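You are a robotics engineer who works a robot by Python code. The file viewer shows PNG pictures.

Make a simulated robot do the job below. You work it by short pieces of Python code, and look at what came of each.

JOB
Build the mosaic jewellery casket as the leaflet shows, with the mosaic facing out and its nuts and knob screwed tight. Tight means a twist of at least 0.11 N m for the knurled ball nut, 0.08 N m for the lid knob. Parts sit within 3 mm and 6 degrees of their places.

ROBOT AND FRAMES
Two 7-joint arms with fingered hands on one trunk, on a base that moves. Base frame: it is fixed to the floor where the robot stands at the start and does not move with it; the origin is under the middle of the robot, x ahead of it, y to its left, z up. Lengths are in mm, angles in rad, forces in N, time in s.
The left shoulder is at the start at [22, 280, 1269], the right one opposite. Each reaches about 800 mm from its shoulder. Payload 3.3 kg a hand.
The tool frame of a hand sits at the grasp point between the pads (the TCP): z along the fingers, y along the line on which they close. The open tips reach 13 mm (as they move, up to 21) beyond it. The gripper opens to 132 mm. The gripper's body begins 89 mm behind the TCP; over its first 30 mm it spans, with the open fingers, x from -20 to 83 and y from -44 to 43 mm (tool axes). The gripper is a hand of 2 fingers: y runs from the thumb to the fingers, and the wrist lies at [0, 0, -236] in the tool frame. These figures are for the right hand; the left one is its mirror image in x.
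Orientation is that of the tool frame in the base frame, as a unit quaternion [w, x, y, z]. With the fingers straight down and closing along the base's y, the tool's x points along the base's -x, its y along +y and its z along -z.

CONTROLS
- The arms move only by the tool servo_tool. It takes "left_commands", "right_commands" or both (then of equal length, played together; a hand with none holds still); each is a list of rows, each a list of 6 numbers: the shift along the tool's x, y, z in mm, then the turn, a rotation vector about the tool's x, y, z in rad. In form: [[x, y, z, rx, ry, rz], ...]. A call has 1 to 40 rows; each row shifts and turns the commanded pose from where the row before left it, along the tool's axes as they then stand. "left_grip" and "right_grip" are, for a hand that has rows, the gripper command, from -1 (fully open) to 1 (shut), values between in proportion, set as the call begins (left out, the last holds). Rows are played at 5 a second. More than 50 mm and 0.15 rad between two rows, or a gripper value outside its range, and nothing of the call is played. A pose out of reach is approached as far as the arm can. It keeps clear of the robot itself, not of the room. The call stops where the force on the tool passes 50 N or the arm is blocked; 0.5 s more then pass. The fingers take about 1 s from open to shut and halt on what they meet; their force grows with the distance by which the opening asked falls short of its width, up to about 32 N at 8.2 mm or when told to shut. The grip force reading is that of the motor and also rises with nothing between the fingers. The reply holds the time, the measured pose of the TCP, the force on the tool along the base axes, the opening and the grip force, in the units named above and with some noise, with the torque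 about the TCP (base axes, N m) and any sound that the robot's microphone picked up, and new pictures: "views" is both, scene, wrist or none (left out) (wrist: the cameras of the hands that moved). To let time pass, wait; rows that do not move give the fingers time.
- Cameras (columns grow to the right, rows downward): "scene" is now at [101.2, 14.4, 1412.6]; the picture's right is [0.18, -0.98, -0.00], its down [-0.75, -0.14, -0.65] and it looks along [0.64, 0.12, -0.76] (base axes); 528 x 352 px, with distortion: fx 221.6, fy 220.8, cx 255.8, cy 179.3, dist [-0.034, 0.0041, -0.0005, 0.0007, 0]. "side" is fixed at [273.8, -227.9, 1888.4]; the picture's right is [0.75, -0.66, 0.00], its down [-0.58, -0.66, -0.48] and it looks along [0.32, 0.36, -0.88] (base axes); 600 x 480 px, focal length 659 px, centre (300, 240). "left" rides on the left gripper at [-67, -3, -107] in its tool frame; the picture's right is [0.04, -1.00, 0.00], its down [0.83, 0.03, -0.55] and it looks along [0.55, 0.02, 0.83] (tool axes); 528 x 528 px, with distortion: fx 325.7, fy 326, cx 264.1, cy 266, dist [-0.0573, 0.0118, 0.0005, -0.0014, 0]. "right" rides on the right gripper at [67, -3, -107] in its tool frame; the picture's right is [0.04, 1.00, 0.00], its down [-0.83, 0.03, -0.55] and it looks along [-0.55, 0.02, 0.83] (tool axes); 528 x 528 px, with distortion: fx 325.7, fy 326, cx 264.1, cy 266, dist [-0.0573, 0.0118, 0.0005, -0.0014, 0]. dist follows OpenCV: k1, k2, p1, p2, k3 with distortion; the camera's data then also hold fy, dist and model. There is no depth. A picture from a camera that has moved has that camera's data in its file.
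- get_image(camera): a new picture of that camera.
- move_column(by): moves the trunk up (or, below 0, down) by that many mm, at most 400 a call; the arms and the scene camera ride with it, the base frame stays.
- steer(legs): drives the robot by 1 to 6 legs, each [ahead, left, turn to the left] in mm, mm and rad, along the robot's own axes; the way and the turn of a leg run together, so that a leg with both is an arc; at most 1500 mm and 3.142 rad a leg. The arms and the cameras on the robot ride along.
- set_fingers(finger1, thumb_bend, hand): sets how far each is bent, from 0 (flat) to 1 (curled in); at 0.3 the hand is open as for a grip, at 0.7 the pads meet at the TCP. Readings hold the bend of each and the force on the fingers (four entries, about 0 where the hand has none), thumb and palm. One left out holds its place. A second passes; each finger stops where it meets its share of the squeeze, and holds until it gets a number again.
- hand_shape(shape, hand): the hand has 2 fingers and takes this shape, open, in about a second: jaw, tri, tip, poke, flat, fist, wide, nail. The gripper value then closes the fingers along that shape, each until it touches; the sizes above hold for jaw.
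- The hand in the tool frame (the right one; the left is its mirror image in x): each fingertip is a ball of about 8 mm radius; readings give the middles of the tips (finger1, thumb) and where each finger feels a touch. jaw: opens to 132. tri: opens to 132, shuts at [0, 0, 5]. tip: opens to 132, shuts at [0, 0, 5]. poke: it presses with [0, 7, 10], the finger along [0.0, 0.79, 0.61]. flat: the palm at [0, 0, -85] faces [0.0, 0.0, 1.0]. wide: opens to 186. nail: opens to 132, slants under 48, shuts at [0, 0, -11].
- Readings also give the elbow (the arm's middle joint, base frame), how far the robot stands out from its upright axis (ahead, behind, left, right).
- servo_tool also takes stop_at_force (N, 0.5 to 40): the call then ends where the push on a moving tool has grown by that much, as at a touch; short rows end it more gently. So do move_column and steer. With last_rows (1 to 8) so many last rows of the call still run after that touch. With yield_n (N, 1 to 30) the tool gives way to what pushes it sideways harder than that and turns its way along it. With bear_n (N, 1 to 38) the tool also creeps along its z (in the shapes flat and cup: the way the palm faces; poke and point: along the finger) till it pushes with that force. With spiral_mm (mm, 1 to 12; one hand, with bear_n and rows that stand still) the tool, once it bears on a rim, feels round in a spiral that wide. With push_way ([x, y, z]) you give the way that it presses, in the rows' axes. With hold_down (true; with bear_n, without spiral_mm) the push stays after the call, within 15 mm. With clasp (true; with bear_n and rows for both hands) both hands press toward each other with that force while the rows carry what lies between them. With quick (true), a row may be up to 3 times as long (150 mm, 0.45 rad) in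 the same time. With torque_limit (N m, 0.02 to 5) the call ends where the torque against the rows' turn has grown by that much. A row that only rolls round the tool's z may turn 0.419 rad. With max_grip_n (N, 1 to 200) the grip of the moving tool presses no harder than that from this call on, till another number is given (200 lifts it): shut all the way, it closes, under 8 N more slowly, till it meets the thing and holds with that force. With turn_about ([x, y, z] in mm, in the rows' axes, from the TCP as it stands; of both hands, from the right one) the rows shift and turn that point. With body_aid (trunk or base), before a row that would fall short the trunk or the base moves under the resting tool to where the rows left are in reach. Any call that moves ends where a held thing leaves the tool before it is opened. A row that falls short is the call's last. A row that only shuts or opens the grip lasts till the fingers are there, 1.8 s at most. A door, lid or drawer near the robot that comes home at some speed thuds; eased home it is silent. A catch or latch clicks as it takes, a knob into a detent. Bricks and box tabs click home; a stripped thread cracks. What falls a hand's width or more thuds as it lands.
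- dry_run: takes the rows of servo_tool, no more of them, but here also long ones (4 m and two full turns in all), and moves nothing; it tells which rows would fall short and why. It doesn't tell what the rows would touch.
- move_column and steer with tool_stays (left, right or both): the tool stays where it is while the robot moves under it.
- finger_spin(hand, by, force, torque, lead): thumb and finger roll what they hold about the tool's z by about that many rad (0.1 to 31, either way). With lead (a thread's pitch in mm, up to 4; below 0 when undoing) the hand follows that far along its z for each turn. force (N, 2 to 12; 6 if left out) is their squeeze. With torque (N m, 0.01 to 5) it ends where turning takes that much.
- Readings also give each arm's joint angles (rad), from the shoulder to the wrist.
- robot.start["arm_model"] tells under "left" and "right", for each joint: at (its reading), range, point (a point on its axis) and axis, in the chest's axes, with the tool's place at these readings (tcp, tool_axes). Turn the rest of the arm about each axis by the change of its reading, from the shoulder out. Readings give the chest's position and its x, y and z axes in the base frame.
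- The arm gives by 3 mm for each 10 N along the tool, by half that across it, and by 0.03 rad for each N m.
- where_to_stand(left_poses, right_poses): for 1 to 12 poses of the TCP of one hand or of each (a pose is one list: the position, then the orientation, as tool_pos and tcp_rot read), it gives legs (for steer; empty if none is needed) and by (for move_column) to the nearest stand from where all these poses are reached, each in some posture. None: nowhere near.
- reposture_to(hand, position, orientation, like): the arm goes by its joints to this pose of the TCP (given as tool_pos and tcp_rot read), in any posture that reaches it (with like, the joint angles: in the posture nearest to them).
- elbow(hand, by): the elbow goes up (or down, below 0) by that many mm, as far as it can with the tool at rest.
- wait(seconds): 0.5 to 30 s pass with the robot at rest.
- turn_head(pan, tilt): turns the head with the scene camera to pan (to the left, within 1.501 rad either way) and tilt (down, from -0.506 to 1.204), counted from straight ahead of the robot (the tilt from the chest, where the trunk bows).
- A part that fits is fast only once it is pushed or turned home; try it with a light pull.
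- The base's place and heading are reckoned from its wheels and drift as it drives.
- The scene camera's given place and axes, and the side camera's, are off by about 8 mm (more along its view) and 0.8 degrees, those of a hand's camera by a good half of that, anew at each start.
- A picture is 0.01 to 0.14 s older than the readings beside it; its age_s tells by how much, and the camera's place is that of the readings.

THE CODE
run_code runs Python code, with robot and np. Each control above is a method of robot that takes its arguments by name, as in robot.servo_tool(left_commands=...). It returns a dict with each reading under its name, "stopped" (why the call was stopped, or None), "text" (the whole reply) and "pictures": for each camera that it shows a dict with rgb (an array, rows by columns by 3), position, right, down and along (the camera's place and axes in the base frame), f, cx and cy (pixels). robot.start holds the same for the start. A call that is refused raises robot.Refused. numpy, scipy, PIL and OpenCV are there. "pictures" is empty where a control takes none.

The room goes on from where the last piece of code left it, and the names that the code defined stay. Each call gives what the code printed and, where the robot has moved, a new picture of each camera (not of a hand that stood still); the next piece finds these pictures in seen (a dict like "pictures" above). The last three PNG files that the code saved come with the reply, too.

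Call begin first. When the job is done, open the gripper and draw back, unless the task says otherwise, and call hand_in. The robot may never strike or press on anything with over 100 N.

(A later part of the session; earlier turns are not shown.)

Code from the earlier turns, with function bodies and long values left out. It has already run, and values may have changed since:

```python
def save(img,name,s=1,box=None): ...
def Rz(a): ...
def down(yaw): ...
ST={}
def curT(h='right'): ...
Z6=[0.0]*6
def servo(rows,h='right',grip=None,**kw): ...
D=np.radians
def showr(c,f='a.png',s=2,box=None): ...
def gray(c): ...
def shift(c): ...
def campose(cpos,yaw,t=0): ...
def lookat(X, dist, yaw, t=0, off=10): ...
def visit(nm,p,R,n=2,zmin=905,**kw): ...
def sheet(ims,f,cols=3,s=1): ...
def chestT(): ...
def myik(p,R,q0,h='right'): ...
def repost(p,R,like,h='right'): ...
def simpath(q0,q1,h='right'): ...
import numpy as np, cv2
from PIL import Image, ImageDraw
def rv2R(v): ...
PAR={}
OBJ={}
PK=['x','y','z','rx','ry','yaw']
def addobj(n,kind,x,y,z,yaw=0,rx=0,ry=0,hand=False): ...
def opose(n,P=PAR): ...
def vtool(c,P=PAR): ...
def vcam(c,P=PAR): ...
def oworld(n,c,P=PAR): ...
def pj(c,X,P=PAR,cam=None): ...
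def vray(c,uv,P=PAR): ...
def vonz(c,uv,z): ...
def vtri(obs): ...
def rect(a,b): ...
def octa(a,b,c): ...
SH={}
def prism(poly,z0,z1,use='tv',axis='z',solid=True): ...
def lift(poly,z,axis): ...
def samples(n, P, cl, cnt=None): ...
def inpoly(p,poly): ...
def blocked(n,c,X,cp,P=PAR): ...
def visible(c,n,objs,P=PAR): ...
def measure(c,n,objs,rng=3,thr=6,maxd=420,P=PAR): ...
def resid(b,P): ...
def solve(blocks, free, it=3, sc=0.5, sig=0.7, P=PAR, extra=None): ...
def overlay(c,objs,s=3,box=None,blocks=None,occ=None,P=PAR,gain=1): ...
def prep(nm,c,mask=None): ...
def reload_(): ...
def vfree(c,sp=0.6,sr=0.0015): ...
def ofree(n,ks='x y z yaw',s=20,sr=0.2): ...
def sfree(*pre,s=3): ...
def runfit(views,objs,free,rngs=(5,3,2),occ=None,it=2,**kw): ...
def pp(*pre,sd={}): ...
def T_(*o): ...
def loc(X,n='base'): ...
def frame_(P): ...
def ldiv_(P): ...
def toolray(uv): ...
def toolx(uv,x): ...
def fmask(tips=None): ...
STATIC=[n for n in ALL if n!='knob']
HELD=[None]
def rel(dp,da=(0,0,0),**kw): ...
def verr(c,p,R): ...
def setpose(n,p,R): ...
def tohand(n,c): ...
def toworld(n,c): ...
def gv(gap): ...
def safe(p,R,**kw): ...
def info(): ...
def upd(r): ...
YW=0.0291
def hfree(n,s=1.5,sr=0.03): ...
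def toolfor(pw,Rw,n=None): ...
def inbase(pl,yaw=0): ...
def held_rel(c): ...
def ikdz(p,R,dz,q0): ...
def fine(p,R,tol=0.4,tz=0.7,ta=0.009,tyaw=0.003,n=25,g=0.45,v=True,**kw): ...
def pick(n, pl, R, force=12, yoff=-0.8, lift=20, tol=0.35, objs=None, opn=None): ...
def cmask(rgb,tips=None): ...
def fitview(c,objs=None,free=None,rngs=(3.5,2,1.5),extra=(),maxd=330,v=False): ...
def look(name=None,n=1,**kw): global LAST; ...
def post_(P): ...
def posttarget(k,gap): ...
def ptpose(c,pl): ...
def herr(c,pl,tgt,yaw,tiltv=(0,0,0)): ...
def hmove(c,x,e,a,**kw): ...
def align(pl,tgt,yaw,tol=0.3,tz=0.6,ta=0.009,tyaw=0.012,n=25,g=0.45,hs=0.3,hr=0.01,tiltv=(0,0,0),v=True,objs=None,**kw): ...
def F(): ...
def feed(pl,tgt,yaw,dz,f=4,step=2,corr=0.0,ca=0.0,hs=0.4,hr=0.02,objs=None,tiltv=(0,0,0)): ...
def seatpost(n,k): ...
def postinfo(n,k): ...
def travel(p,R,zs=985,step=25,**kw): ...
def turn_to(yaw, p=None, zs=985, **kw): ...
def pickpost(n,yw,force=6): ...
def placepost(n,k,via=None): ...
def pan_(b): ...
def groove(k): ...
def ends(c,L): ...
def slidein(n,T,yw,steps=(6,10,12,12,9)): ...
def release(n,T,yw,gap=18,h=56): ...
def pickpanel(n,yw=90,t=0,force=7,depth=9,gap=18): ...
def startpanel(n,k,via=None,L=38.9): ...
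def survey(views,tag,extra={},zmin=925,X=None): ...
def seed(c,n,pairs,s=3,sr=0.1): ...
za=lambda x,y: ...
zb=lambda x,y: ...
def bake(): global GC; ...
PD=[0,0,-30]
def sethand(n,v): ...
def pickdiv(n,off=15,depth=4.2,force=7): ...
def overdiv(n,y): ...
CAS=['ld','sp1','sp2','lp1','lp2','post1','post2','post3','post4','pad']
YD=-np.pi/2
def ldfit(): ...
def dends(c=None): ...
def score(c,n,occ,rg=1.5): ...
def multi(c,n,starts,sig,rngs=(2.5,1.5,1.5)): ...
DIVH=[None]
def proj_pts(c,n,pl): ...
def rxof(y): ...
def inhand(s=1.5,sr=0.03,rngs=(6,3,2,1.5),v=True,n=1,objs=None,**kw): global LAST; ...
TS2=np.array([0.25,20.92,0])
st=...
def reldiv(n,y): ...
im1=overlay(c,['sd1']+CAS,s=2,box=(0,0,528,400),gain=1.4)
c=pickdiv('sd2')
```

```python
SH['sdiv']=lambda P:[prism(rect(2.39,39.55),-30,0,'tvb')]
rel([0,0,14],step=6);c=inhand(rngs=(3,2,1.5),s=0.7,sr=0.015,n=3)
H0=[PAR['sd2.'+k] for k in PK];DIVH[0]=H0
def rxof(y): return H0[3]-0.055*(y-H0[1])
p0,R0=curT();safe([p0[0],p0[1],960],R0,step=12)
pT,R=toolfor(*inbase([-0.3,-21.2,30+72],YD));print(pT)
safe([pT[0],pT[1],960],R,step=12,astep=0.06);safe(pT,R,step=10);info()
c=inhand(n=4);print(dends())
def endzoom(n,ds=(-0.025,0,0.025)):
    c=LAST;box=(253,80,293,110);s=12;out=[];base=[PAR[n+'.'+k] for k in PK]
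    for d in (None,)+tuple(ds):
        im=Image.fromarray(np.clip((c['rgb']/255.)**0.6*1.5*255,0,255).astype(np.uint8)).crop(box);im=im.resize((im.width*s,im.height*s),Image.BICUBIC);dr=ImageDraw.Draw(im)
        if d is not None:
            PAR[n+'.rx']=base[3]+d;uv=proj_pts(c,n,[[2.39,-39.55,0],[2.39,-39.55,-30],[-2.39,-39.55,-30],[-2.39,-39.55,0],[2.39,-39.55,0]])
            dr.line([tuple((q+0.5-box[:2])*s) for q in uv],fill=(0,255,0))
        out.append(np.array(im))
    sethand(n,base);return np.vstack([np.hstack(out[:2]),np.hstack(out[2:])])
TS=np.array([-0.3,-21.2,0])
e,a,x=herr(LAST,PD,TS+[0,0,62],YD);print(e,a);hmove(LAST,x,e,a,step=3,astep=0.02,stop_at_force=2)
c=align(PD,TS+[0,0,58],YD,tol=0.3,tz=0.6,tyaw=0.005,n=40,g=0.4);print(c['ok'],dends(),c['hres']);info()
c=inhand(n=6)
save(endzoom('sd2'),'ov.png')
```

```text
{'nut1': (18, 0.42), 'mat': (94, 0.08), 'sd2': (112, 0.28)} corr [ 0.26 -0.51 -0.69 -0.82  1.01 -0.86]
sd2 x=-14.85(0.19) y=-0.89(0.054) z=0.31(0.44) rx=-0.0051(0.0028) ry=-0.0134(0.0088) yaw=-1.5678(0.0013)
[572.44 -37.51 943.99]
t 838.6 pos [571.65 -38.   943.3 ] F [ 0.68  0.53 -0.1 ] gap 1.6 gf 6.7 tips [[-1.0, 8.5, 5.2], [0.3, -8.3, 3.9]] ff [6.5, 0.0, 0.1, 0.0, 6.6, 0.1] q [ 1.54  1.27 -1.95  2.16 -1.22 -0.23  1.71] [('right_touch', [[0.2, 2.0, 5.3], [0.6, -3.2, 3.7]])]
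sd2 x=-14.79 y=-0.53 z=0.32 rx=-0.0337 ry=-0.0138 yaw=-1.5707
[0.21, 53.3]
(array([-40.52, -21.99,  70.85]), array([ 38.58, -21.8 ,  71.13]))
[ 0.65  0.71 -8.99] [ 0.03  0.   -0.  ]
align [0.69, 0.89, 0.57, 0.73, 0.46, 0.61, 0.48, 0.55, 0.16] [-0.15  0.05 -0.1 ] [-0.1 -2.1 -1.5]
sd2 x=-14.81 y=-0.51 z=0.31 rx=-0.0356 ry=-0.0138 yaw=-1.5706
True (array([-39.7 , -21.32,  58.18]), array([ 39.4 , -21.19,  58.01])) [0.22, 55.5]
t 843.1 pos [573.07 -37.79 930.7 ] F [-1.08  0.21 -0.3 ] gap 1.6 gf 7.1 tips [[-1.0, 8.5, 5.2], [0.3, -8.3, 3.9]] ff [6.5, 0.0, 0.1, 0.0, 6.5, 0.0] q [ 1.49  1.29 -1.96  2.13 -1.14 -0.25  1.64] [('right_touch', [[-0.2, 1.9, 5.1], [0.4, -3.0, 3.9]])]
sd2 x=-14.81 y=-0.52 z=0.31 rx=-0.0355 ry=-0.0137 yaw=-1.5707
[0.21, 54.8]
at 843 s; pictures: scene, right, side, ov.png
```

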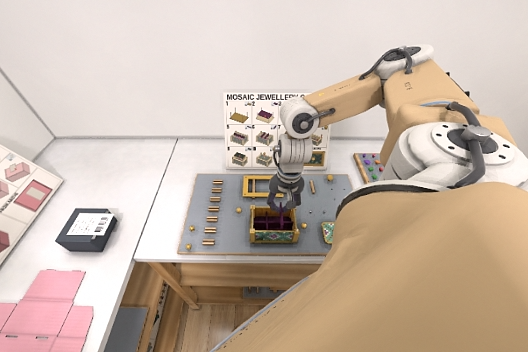

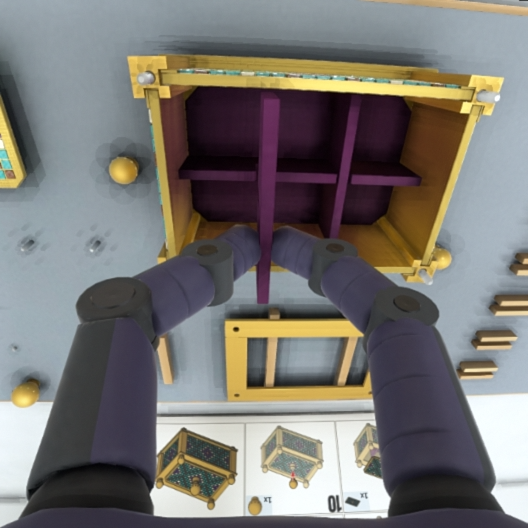

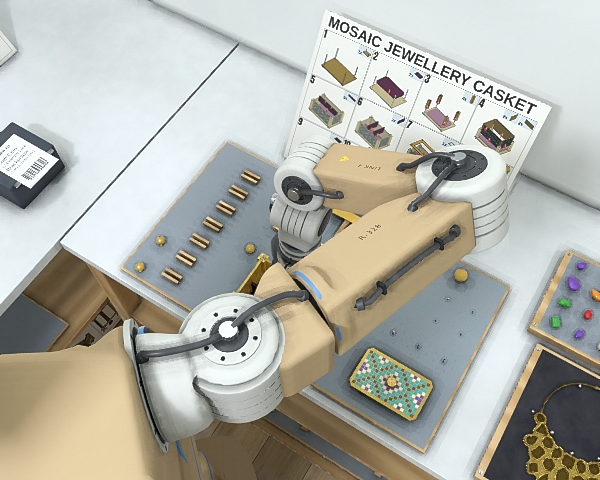

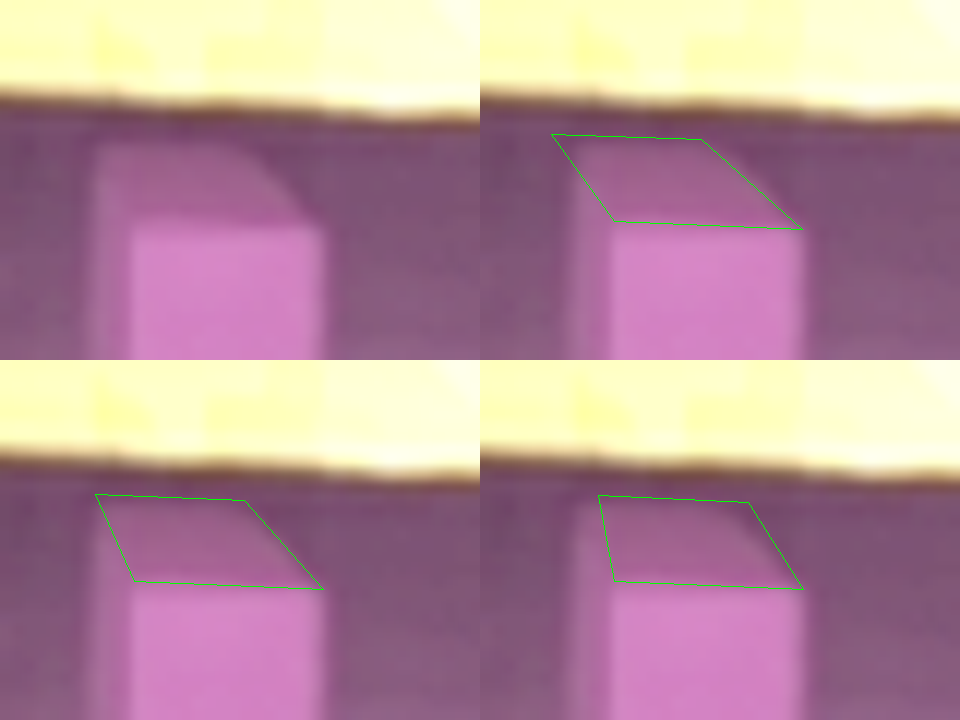

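```python
def rxof(y): return -0.0355-0.06*(y+0.52)
for dz in (5,8,7):
    st=feed(PD,TS,YD,dz,f=2,step=1.5 if dz==5 else 2.5,corr=0.6)
    if st: print(st);break
TS2=np.array([0.25,-21.2,0])
c=align(PD,TS2+[0,0,37.5],YD,tol=0.25,tz=0.6,ta=0.008,tyaw=0.005,n=40,g=0.4);print(c['ok'],dends(),c['hres'],ldfit());info()
c=inhand(n=6)
save(np.hstack([endzoom('sd2'),overlay(LAST,['sd2','sd1']+CAS,s=3,box=(200,70,340,310),gain=1.6)]),'ov.png')
```

```text
pt [ -0.36 -21.34  53.53] ang [-2.  3.  1.] F [ 0.1  0.1 -0.2] inhand [  -14.8    -0.5     0.3   -38.4   -13.6 -1570.5]
pt [ -1.06 -20.71  45.47] ang [-2.  2.  2.] F [ 0.3  0.2 -0. ] inhand [  -14.8    -0.5     0.3   -39.    -13.3 -1570.1]
pt [ -0.58 -20.82  38.45] ang [37.  3.  3.] F [ 0.2  0.4 -0.4] inhand [  -14.9    -1.      0.3    -0.7   -13.  -1569. ]
align [0.93, 1.18, 0.87, 0.1] [-0.01  0.1  -0.08] [-1.5 -0.7 -2. ]
sd2 x=-14.90 y=-1.13 z=0.30 rx=-0.0018 ry=-0.0106 yaw=-1.5687
True (array([-39.3 , -21.38,  37.61]), array([ 39.8 , -21.22,  37.55])) [0.33, 54.0] (array([ 0.32, -0.02, 35.33]), array([  2., -10.,   0.]))
t 849.7 pos [572.43 -38.54 908.4 ] F [-0.36  0.21 -1.1 ] gap 0.7 gf 6.8 tips [[0.4, 6.6, 4.5], [0.2, -8.8, 4.4]] ff [6.5, 0.0, 0.0, 0.1, 6.5, 0.0] q [ 1.43  1.23 -1.97  2.07 -1.1  -0.28  1.64] [('right_touch', [[0.1, 2.3, 4.1], [0.2, -2.5, 5.1]])]
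sd2 x=-14.90 y=-1.14 z=0.30 rx=-0.0021 ry=-0.0100 yaw=-1.5687
[0.36, 53.3]
at 850 s; pictures: scene, right, side, ov.png
```

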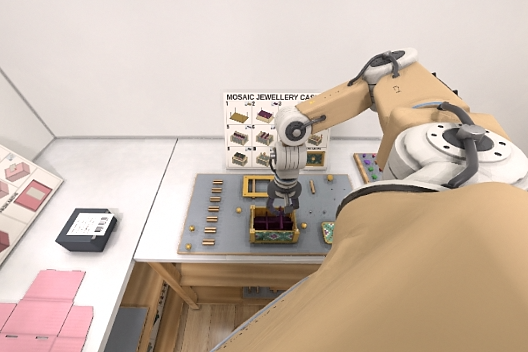

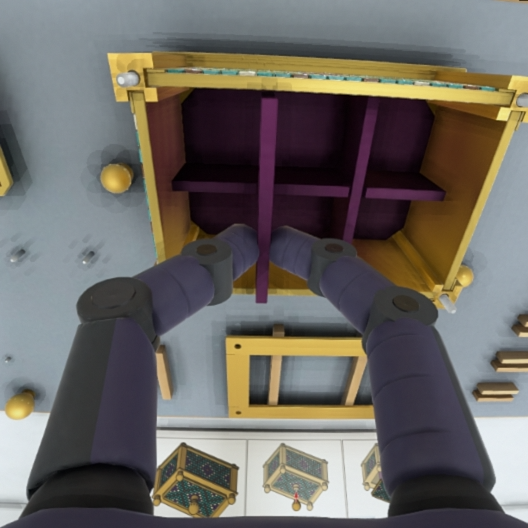

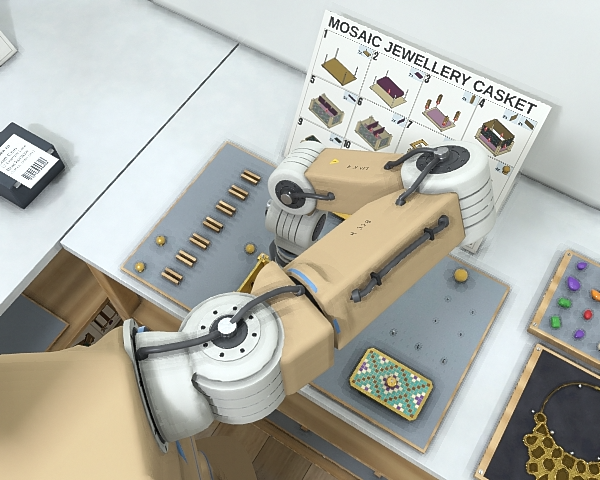

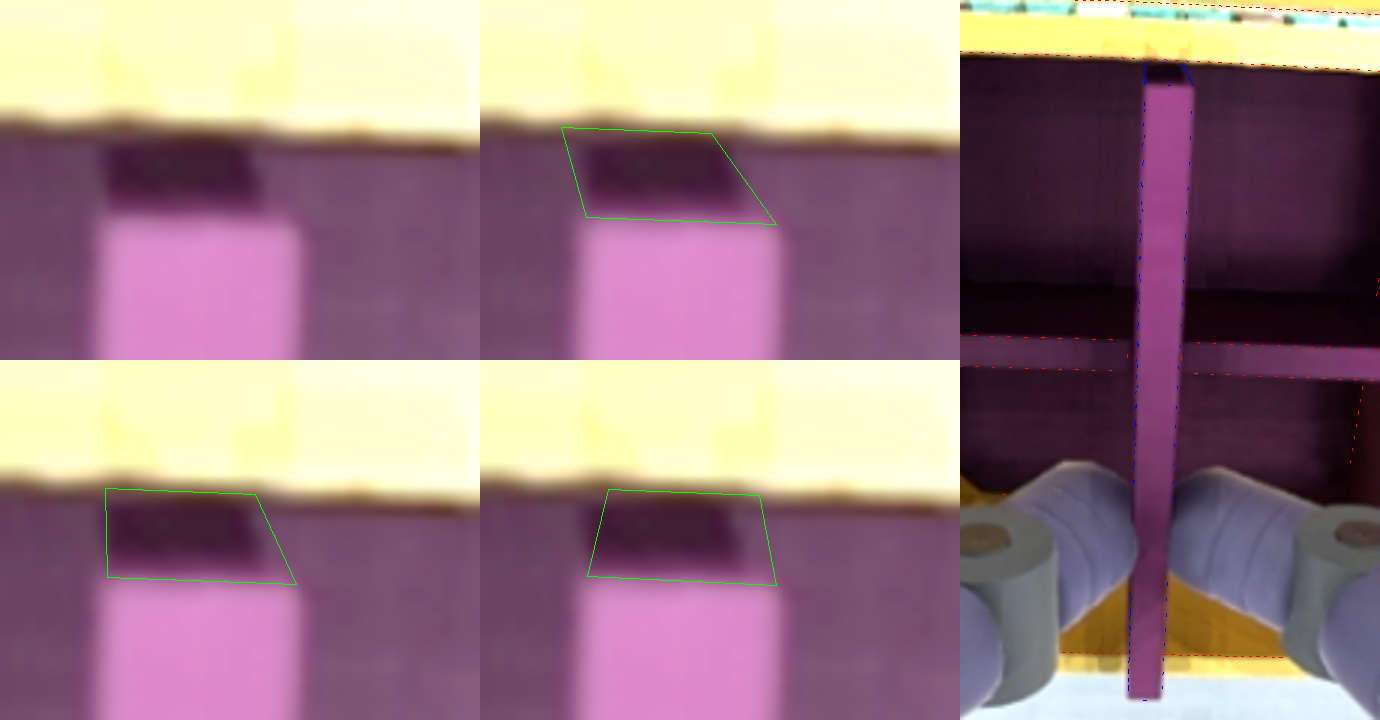

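```python
TS2=np.array([0.3,-21.1,0])
def rxof(y): return -0.006-0.05*(y+1.13)
st=feed(PD,TS2,YD,6,f=1.5,step=1)
if not st: st=feed(PD,TS2,YD,8,f=1.5,step=1.5,corr=0.6)
if not st:
    c=align(PD,TS2+[0,0,23],YD,tol=0.22,tz=0.7,ta=0.009,tyaw=0.006,n=40,g=0.4,stop_at_force=2);print(c['ok'],dends(),c['hres'],ldfit())
    if c['ok'] and c['hres'][0]<0.45:
        st=feed(PD,TS2,YD,6,f=1.5,step=0.8);print(st,dends(),LAST['hres'],ldfit())
info()
save(overlay(LAST,['sd2','sd1']+CAS,s=3,box=(120,70,420,340),gain=1.6),'ov.png')
```

```text
pt [  0.62 -21.04  31.38] ang [-11.   2.   3.] F [ 0.1  0.4 -0.2] inhand [  -14.8    -0.9     0.3   -14.2    -9.3 -1568.3]
pt [ -0.1  -21.48  23.43] ang [-17.   3.   2.] F [-0.2  0.1 -0.2] inhand [  -14.8    -0.8     0.3   -20.7    -8.5 -1568.6]
align [0.58, 0.96, 0.11] [ 0.07  0.09 -0.32] [ 1.2 -7.2 -2.7]
sd2 x=-14.83 y=-0.81 z=0.31 rx=-0.0207 ry=-0.0068 yaw=-1.5689
True (array([-39.32, -21.29,  23.61]), array([ 39.78, -21.08,  23.03])) [0.29, 46.5] (array([ 0.34, -0.  , 35.33]), array([ 2., -7., -0.]))
pt [  0.85 -21.17  17.34] ang [3. 8. 1.] F [-0.6  0.1  0.5] inhand [  -14.8    -0.8     0.3   -16.5    -6.2 -1569.9]
None (array([-38.7 , -21.22,  17.65]), array([ 40.4 , -21.12,  17.03])) [0.32, 40.3] (array([ 0.55,  0.05, 35.33]), array([-2., -1.,  0.]))
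t 857.4 pos [574.88 -37.27 889.8 ] F [-0.95 -0.04 -0.2 ] gap 0.1 gf 7.1 tips [[0.4, 6.6, 4.5], [-0.3, -9.0, 5.7]] ff [6.8, 0.0, 0.1, 0.0, 6.9, 0.1] q [ 1.37  1.22 -1.98  2.01 -1.01 -0.3   1.58] [('right_touch', [[0.0, 1.3, 5.1], [0.4, -3.0, 4.8]])]
at 857 s; pictures: scene, right, side, ov.png
```

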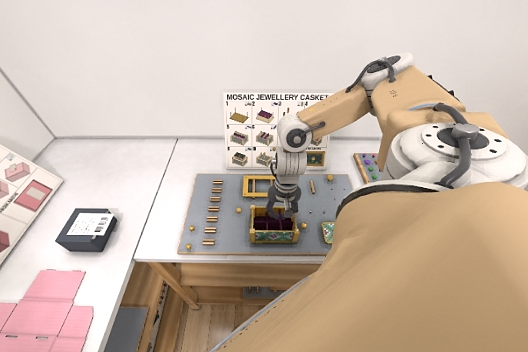

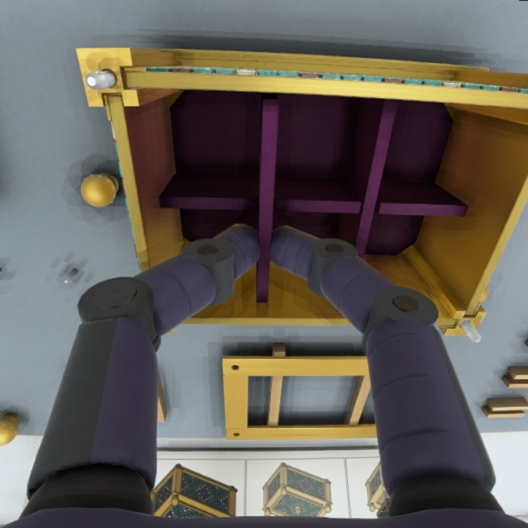

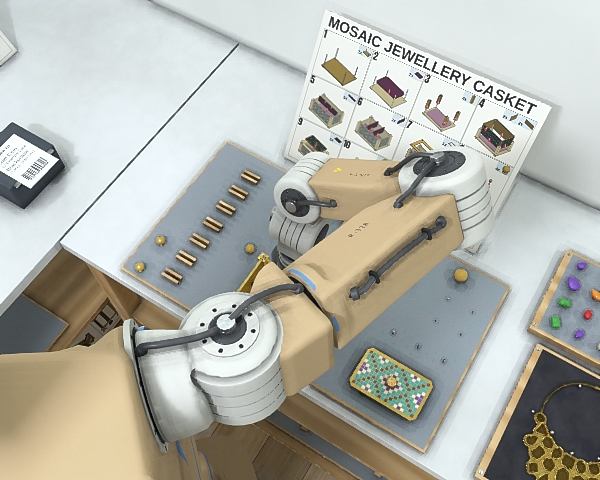

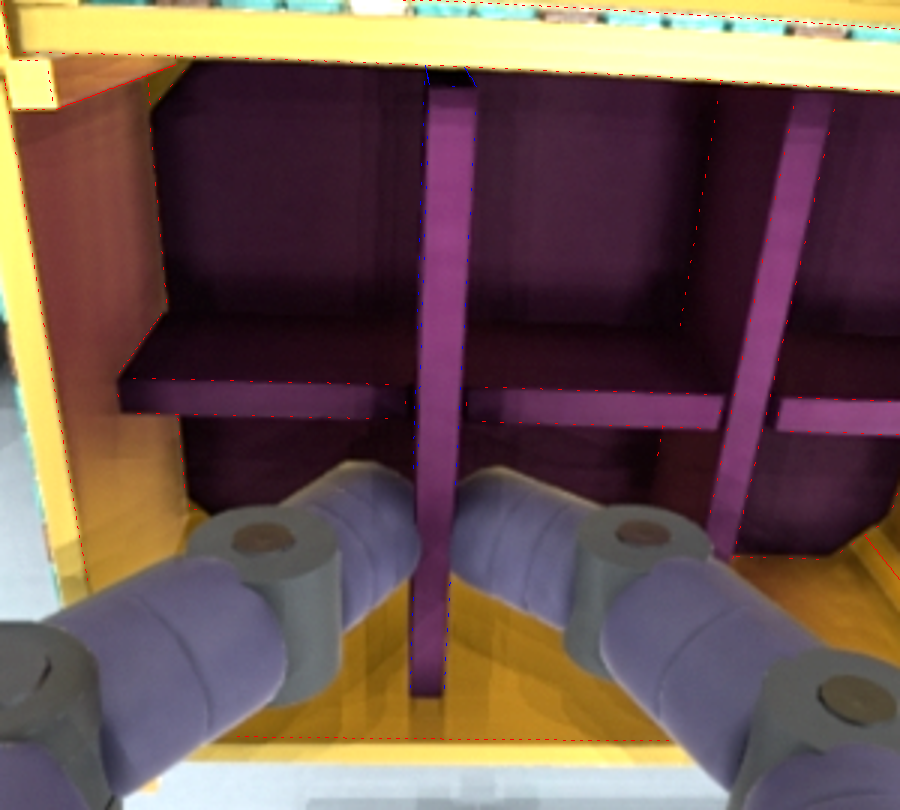

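```python
st=feed(PD,TS2,YD,5,f=2,step=1,corr=0.7)
if not st: st=feed(PD,TS2,YD,4.2,f=2,step=1,corr=0.6)
if not st: st=feed(PD,TS2,YD,ptpose(LAST,PD)[2]-5.8,f=2,step=0.7,corr=0.4)
print(st,dends(),LAST['hres'],ldfit());info()
if ptpose(LAST,PD)[2]<8:
    c=reldiv('sd2',-21.1)
    ex={}
    for n in ['ld','sd1','sd2']: ex.update(ofree(n,'x y z rx ry yaw',s=1,sr=0.02))
    for n in ['sp1','sp2','lp1','lp2']: ex.update(ofree(n,'x y',s=0.3))
    PV,sd=survey([(185,0,0,10),(185,45,0,10),(185,90,0,10),(185,135,0,10)],'l6',extra=ex,X=inbase([0,0,36])[0],zmin=915)
    for n in ['ld','sd1','sd2','sp1','sp2','lp1','lp2']: print(n,loc(opose(n)[0]),np.round([PAR[n+'.rx']*1000,PAR[n+'.ry']*1000,(PAR[n+'.yaw']-PAR['base.yaw'])*1000],1))
    pp('base')
    save(np.hstack([overlay(c,[o for o in STATIC if o!='mat'],s=2,box=(90,0,450,360),gain=1.3) for c in PV[1:3]]),'ov.png')
```

```text
pt [ -0.37 -21.02  12.91] ang [-34.   7.   3.] F [-0.1 -0.3 -0.1] inhand [  -14.8    -0.1     0.3   -55.1    -6.4 -1568.7]
pt [  0.06 -21.11   9.09] ang [-36.   6.   3.] F [-0.  -0.4 -0.5] inhand [  -14.9    -0.1     0.3   -57.1    -6.6 -1568.7]
pt [  0.3  -20.82   5.33] ang [-34.   6.   2.] F [ 0.1 -0.2  0. ] inhand [  -14.9    -0.      0.3   -56.1    -6.8 -1569.3]
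None (array([-39.25, -20.9 ,   5.61]), array([ 39.85, -20.74,   5.05])) [0.21, 40.7] (array([ 0.35, -0.33, 35.33]), array([ 32., -20.,  14.]))
t 863.0 pos [574.64 -37.41 877.4 ] F [0.   0.73 0.3 ] gap 1.8 gf 6.2 tips [[0.3, 7.3, 4.5], [-0.8, -8.9, 4.0]] ff [6.8, 0.1, 0.1, 0.0, 6.7, 0.0] q [ 1.33  1.2  -1.99  1.98 -0.97 -0.31  1.56] [('right_touch', [[0.4, 2.4, 5.1], [-0.3, -2.8, 3.7]])]
t 864.4 pos [574.7  -37.53 877.3 ] F [-0.14  0.25 -0.5 ] gap 7.1 gf 0.1 tips [[-0.2, 11.7, 6.0], [0.4, -12.0, 4.8]] ff [0.0, 0.1, 0.0, 0.0, 0.1, 0.0] q [ 1.33  1.2  -1.99  1.98 -0.97 -0.31  1.56] []
{'base': (77, 0.12), 'frm': (295, 0.22), 'lid': (19, 0.27), 'nut3': (19, 0.14), 'nut4': (29, 0.17), 'mat': (22, 0.57), 'pad': (82, 0.4), 'post1': (189, 0.26), 'post2': (113, 0.17), 'post3': (175, 0.21), 'post4': (56, 0.3), 'sp1': (76, 0.15), 'sp2': (75, 0.08), 'lp1': (301, 0.31), 'lp2': (40, 0.31), 'ld': (111, 0.13), 'sd1': (13, 0.53), 'sd2': (71, 0.15)} corr [ 0.14  0.29 -0.27 -0.06  3.14  1.63]
sd2 [ -0.06 -19.94  36.19] -1.5692777893239744
ld [ 0.38  1.22 35.33] 0.0009820764786182025
l60 [549.96 -12.39 940.5 ] [ 1.52  1.15 -1.94  2.19 -1.24 -0.27  1.9 ]
l61 [550.54 -21.83 942.  ] [ 1.61  1.18 -2.03  2.23 -1.22 -0.25  1.11]
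l62 [555.12 -24.32 940.8 ] [ 1.59  1.2  -2.    2.22 -1.22 -0.25  0.31]
l63 [559.95 -24.9  940.2 ] [ 1.59  1.19 -2.02  2.19 -1.21 -0.24 -0.51]
n 7742 mad px 0.216
ld [ 0.28  1.13 35.45] [-1.3 -6.   1. ]
sd1 [ 0.31 21.12 34.66] [   18.3   -13.4 -1567.1]
sd2 [  0.52 -19.99  35.57] [    6.5    -0.8 -1571.8]
sp1 [-0.7  66.59 55.86] [   -4.8    -3.7 -1568.7]
sp2 [ -0.55 -65.57  56.06] [   2.8    0.1 1569.8]
lp1 [-43.33  -0.22  56.09] [ 0.6 -6.4 -1.5]
lp2 [42.72 -0.34 55.97] [   -1.7     0.5 -3139.9]
base x=557.29 y=-17.60 z=842.49 rx=0.0000 ry=0.0000 yaw=0.0293
at 877 s; pictures: scene, right, side, ov.png
```

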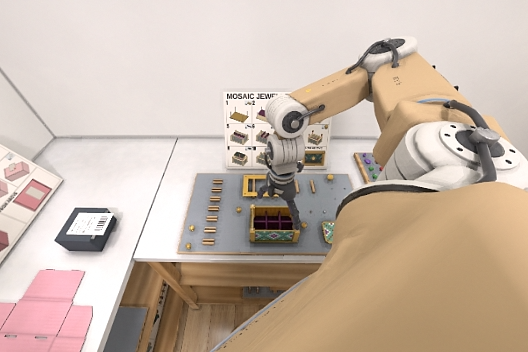

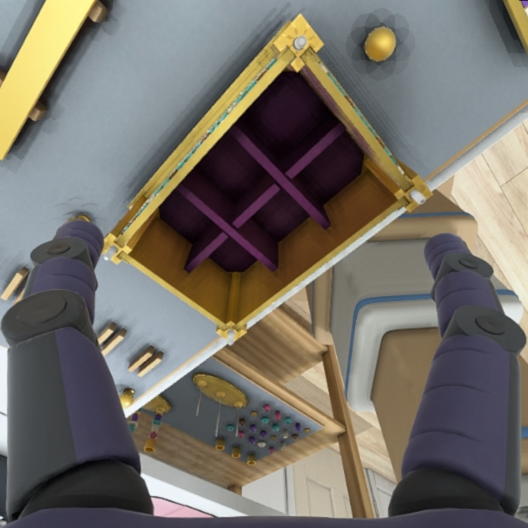

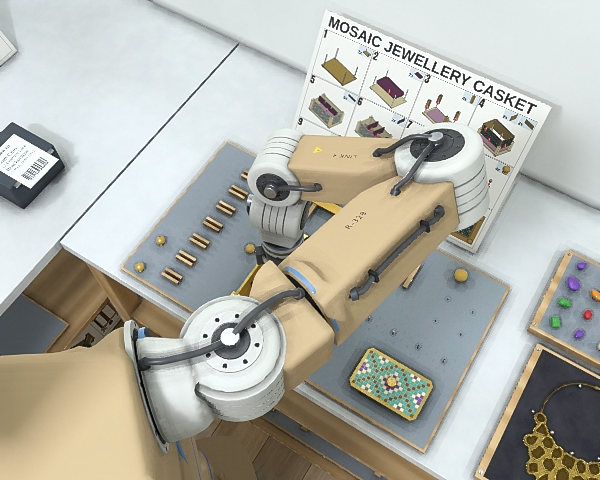

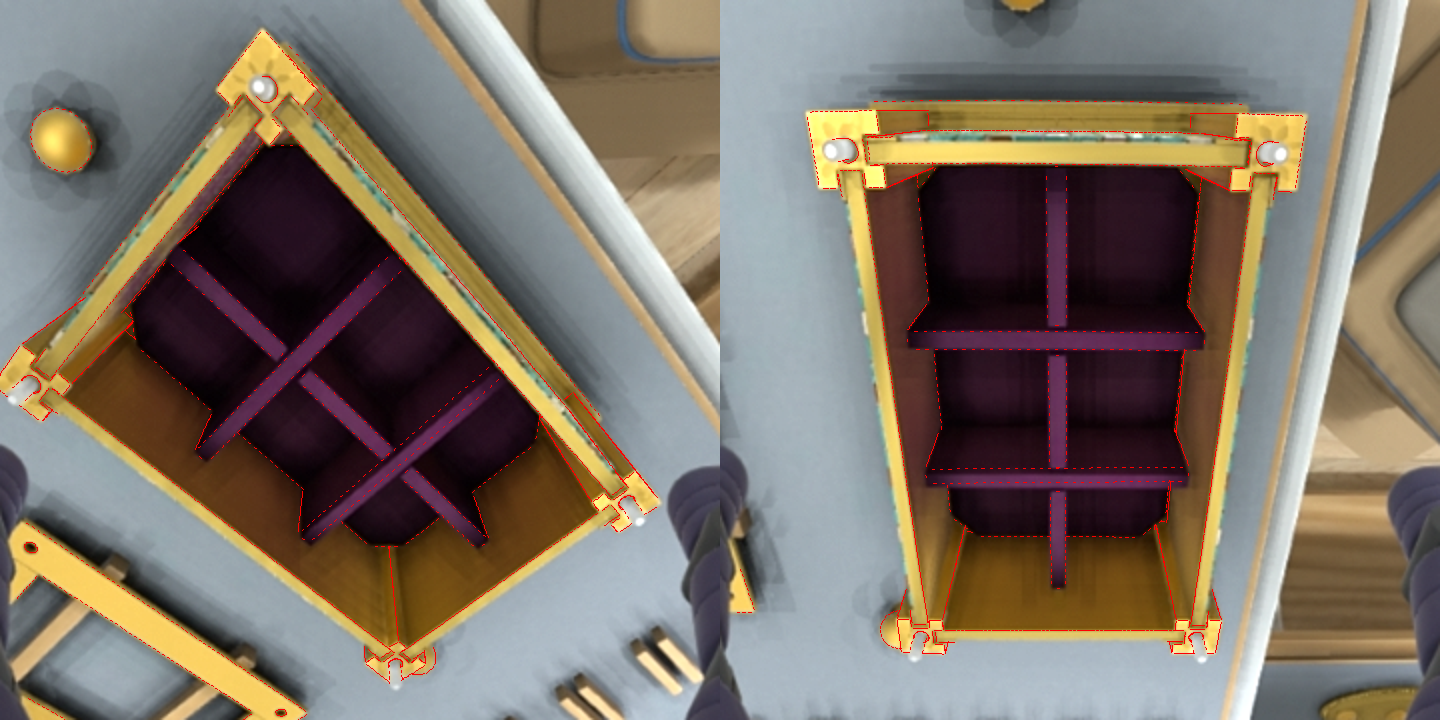

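```python
setpose('sd1',*inbase([0.3,22.1,35.5],YD))
fr={}
for c in PV: fr.update(vfree(c))
fr.update(ofree('sd1','x y z rx ry yaw',s=1,sr=0.02))
B,sd=runfit(PV,STATIC,fr,(2,1.5,1.5),maxd=330);print('sd1',loc(opose('sd1')[0]),PAR['sd1.rx'],PAR['sd1.ry'],PAR['sd1.yaw']-PAR['base.yaw'])
p0,R0=curT();safe([p0[0],p0[1],975],R0,step=15)
safe([680,10,960],Rz(YW)@down(D(90)),step=15)
for g in (132,120,112,104,98,108,116,102):
    servo([Z6]*4,grip=gv(g));print(g,ST['right_finger_gap'],ST['right_fingertips'],ST['right_bend'])
print(SH['frame'](PAR)); print(SH['plate'](PAR))
print(ST['chest position'])
```

```text
n 7948 mad px 0.207
sd1 [ 0.44 22.65 35.56] -0.05410666767317308 -0.005104414565982957 -1.5722903751834376
132 131.9 [[-0.3, 74.1, 4.7], [0.1, -73.5, 5.3]] [0.3, 0.3]
120 119.6 [[0.1, 68.4, 6.3], [-0.6, -66.7, 4.8]] [0.34, 0.34]
112 111.5 [[-0.2, 63.6, 5.7], [-0.4, -64.2, 5.0]] [0.36, 0.37]
104 104.7 [[-0.7, 60.0, 5.9], [0.3, -60.7, 4.9]] [0.39, 0.39]
98 96.4 [[-0.5, 57.6, 5.2], [1.0, -57.1, 4.8]] [0.41, 0.41]
108 106.8 [[-0.2, 62.9, 4.7], [-0.7, -62.8, 5.5]] [0.37, 0.38]
116 115.4 [[0.2, 66.3, 4.8], [0.1, -66.9, 4.9]] [0.35, 0.35]
102 101.1 [[0.5, 58.7, 5.1], [0.0, -59.1, 4.4]] [0.39, 0.4]
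[('pr', array([[ 52.02,  75.08],
       [-52.02,  75.08],
       [-52.02, -75.08],
       [ 52.02, -75.08]]), -3, 0, 't', 'z', False), ('pr', array([[ 33.91,  56.84],
       [-33.91,  56.84],
       [-33.91, -56.84],
       [ 33.91, -56.84]]), -3, 0, 't', 'z', False), ('circ', (43.00451008874422, 66.02130735394256, 0), 2.4512516124000805), ('circ', (-43.00451008874422, 66.02130735394256, 0), 2.4512516124000805), ('circ', (-43.00451008874422, -66.02130735394256, 0), 2.4512516124000805), ('circ', (43.00451008874422, -66.02130735394256, 0), 2.4512516124000805), ('pr', array([[-33.91,  75.08],
       [-52.02,  75.08],
       [-52.02, -75.08],
       [-33.91, -75.08]]), -3, 0, '', 'z', True), ('pr', array([[ 52.02,  75.08],
       [ 33.91,  75.08],
       [ 33.91, -75.08],
       [ 52.02, -75.08]]), -3, 0, '', 'z', True), ('pr', array([[ 33.91, -56.84],
       [-33.91, -56.84],
       [-33.91, -75.08],
       [ 33.91, -75.08]]), -3, 0, '', 'z', True), ('pr', array([[ 33.91,  75.08],
       [-33.91,  75.08],
       [-33.91,  56.84],
       [ 33.91,  56.84]]), -3, 0, '', 'z', True)]
[('pr', array([[ 51.9 ,  75.05],
       [-51.9 ,  75.05],
       [-51.9 , -75.05],
       [ 51.9 , -75.05]]), -4.082184857144875, 0, 's', 'z', True), ('cyl', 43.00451008874422, 66.02130735394256, 8, 65, 1.942554546053754), ('cyl', -43.00451008874422, 66.02130735394256, 8, 65, 1.942554546053754), ('cyl', -43.00451008874422, -66.02130735394256, 8, 65, 1.942554546053754), ('cyl', 43.00451008874422, -66.02130735394256, 8, 65, 1.942554546053754)]
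[89.4, 48.8, 1328.7]
at 891 s; pictures: scene, right, side
```

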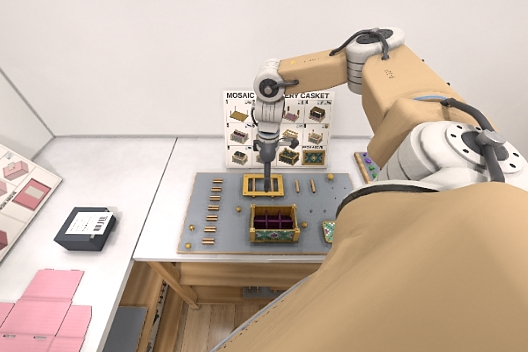

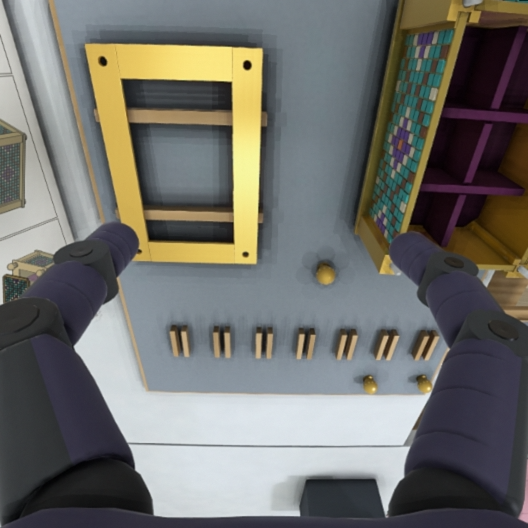

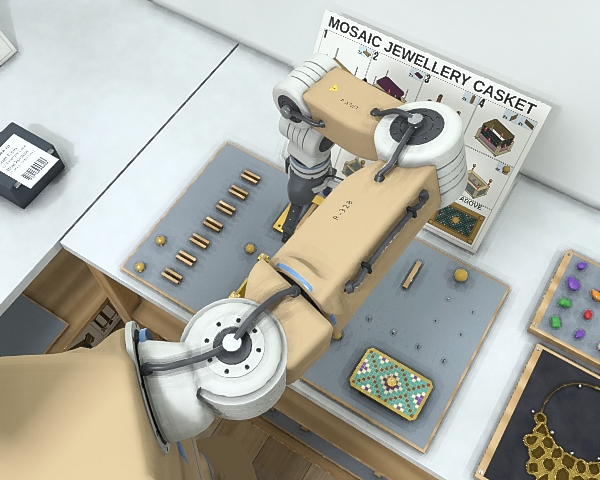

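```python
R=Rz(PAR['frm.yaw'])@down(D(90));p=opose('frm')[0];print(p,PAR['frm.yaw'])
safe(p+[0,0,60],R,step=15,grip=gv(116));c=look(v=True,n=2,rngs=(5,3,2,1.5),free=ofree('frm','x y yaw',s=0.3,sr=0.003));pp('frm')
safe(p+[0,0,22],R,step=10);c=look(v=True,n=2,rngs=(5,3,2,1.5));info()
save(overlay(c,['frm','mat'],s=2),'ov.png')
```

```text
[736.03  17.56 842.66] 0.028697391412827986
{'base': (31, 0.07), 'frm': (394, 0.12), 'nut3': (29, 0.23), 'mat': (139, 0.08), 'post2': (44, 0.05), 'lp2': (42, 0.41)} corr [-0.18 -0.   -0.14 -0.72 -0.45  1.23]
frm x=736.17 y=17.64 z=842.66 rx=0.0000 ry=0.0000 yaw=0.0298
{'base': (12, 0.09), 'frm': (394, 0.19), 'nut3': (14, 0.33), 'mat': (219, 0.07), 'post2': (19, 0.17)} corr [-0.43  0.62 -0.31 -2.43 -1.14 -0.29]
t 894.4 pos [734.56  17.27 865.1 ] F [-0.8   0.13  0.  ] gap 113.3 gf 0.1 tips [[0.7, 65.8, 5.4], [0.6, -66.8, 4.3]] ff [0.1, 0.1, 0.0, 0.0, 0.1, 0.0] q [ 1.39  0.86 -2.03  1.06 -0.98  0.16 -0.43] []
at 894 s; pictures: scene, right, side, ov.png
```

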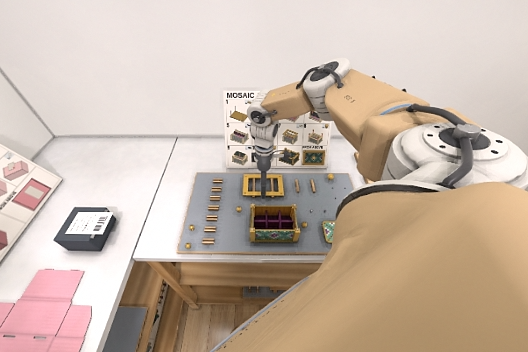

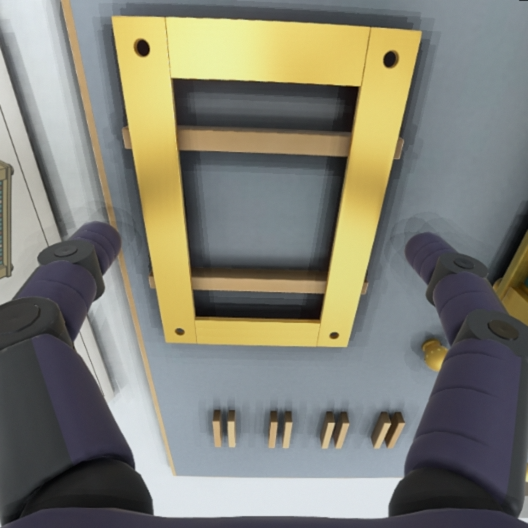

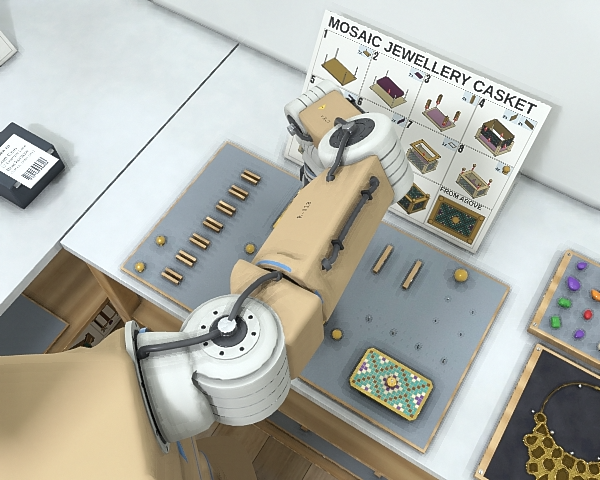

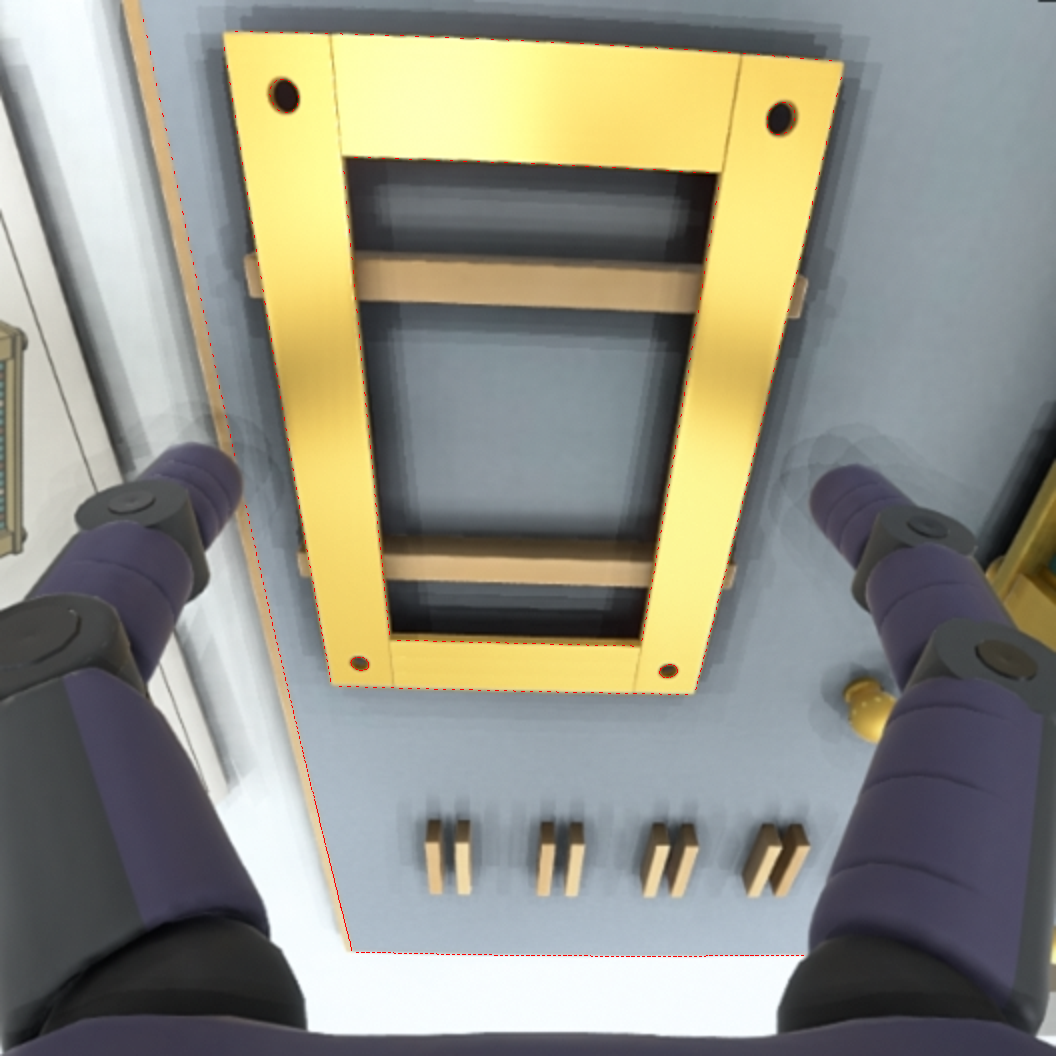

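```python
p=opose('frm')[0]
c=pick('frm',p-[0,0,2.8],R,force=12,yoff=0.0,lift=4,tol=0.4)
robot.wait(seconds=4);c=inhand(rngs=(3,2,1.5),s=1,sr=0.03,n=2);info()
save(overlay(c,['frm','mat'],s=2),'ov.png')
```

```text
fine [1.15, 1.13, 0.23, 0.42, 0.54, 0.24] [-0.23 -0.07 -0.48] [-1.8  1.4 -0.1]
frm x=-0.07 y=0.23 z=-2.68 rx=0.0015 ry=0.0018 yaw=-1.5698
t 899.0 pos [735.5   17.62 845.2 ] F [-0.59 -0.24  0.2 ] gap 99.7 gf 11.5 tips [[0.4, 57.0, 5.7], [0.3, -57.3, 5.1]] ff [11.5, 0.1, 0.1, 0.0, 10.7, 0.0] q [ 1.33  0.83 -2.03  0.98 -0.92  0.19 -0.45] [('right_touch', [[0.8, 52.4, 4.9], [0.1, -52.0, 3.8]])]
t 899.6 pos [736.41  17.88 848.3 ] F [-0.52  0.36 -2.3 ] gap 99.2 gf 11.5 tips [[0.4, 57.0, 5.7], [0.3, -57.3, 5.1]] ff [11.1, 0.0, 0.0, 0.0, 11.0, 0.0] q [ 1.34  0.84 -2.03  1.   -0.93  0.18 -0.44] [('right_touch', [[-0.3, 50.8, 6.0], [0.1, -52.9, 4.4]])]
{'mat': (199, 0.06), 'frm': (369, 0.28)} corr [ 0.31 -0.16 -0.28 -0.11 -0.69 -0.97]
frm x=0.05(0.024) y=-0.65(0.042) z=-3.55(0.046) rx=0.0020(0.0018) ry=0.0022(0.00082) yaw=-1.5708(0.00046)
{'mat': (198, 0.05), 'frm': (368, 0.24)} corr [ 0.21 -0.12 -0.21  0.07 -1.02 -0.75]
frm x=0.06(0.024) y=-0.71(0.042) z=-3.53(0.044) rx=0.0037(0.0017) ry=0.0020(0.00079) yaw=-1.5705(0.00045)
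t 899.6 pos [736.41  17.88 848.3 ] F [-0.52  0.36 -2.3 ] gap 99.2 gf 11.5 tips [[0.4, 57.0, 5.7], [0.3, -57.3, 5.1]] ff [11.1, 0.0, 0.0, 0.0, 11.0, 0.0] q [ 1.34  0.84 -2.03  1.   -0.93  0.18 -0.44] [('right_touch', [[-0.3, 50.8, 6.0], [0.1, -52.9, 4.4]])]
at 904 s; pictures: scene, right, side, ov.png
```

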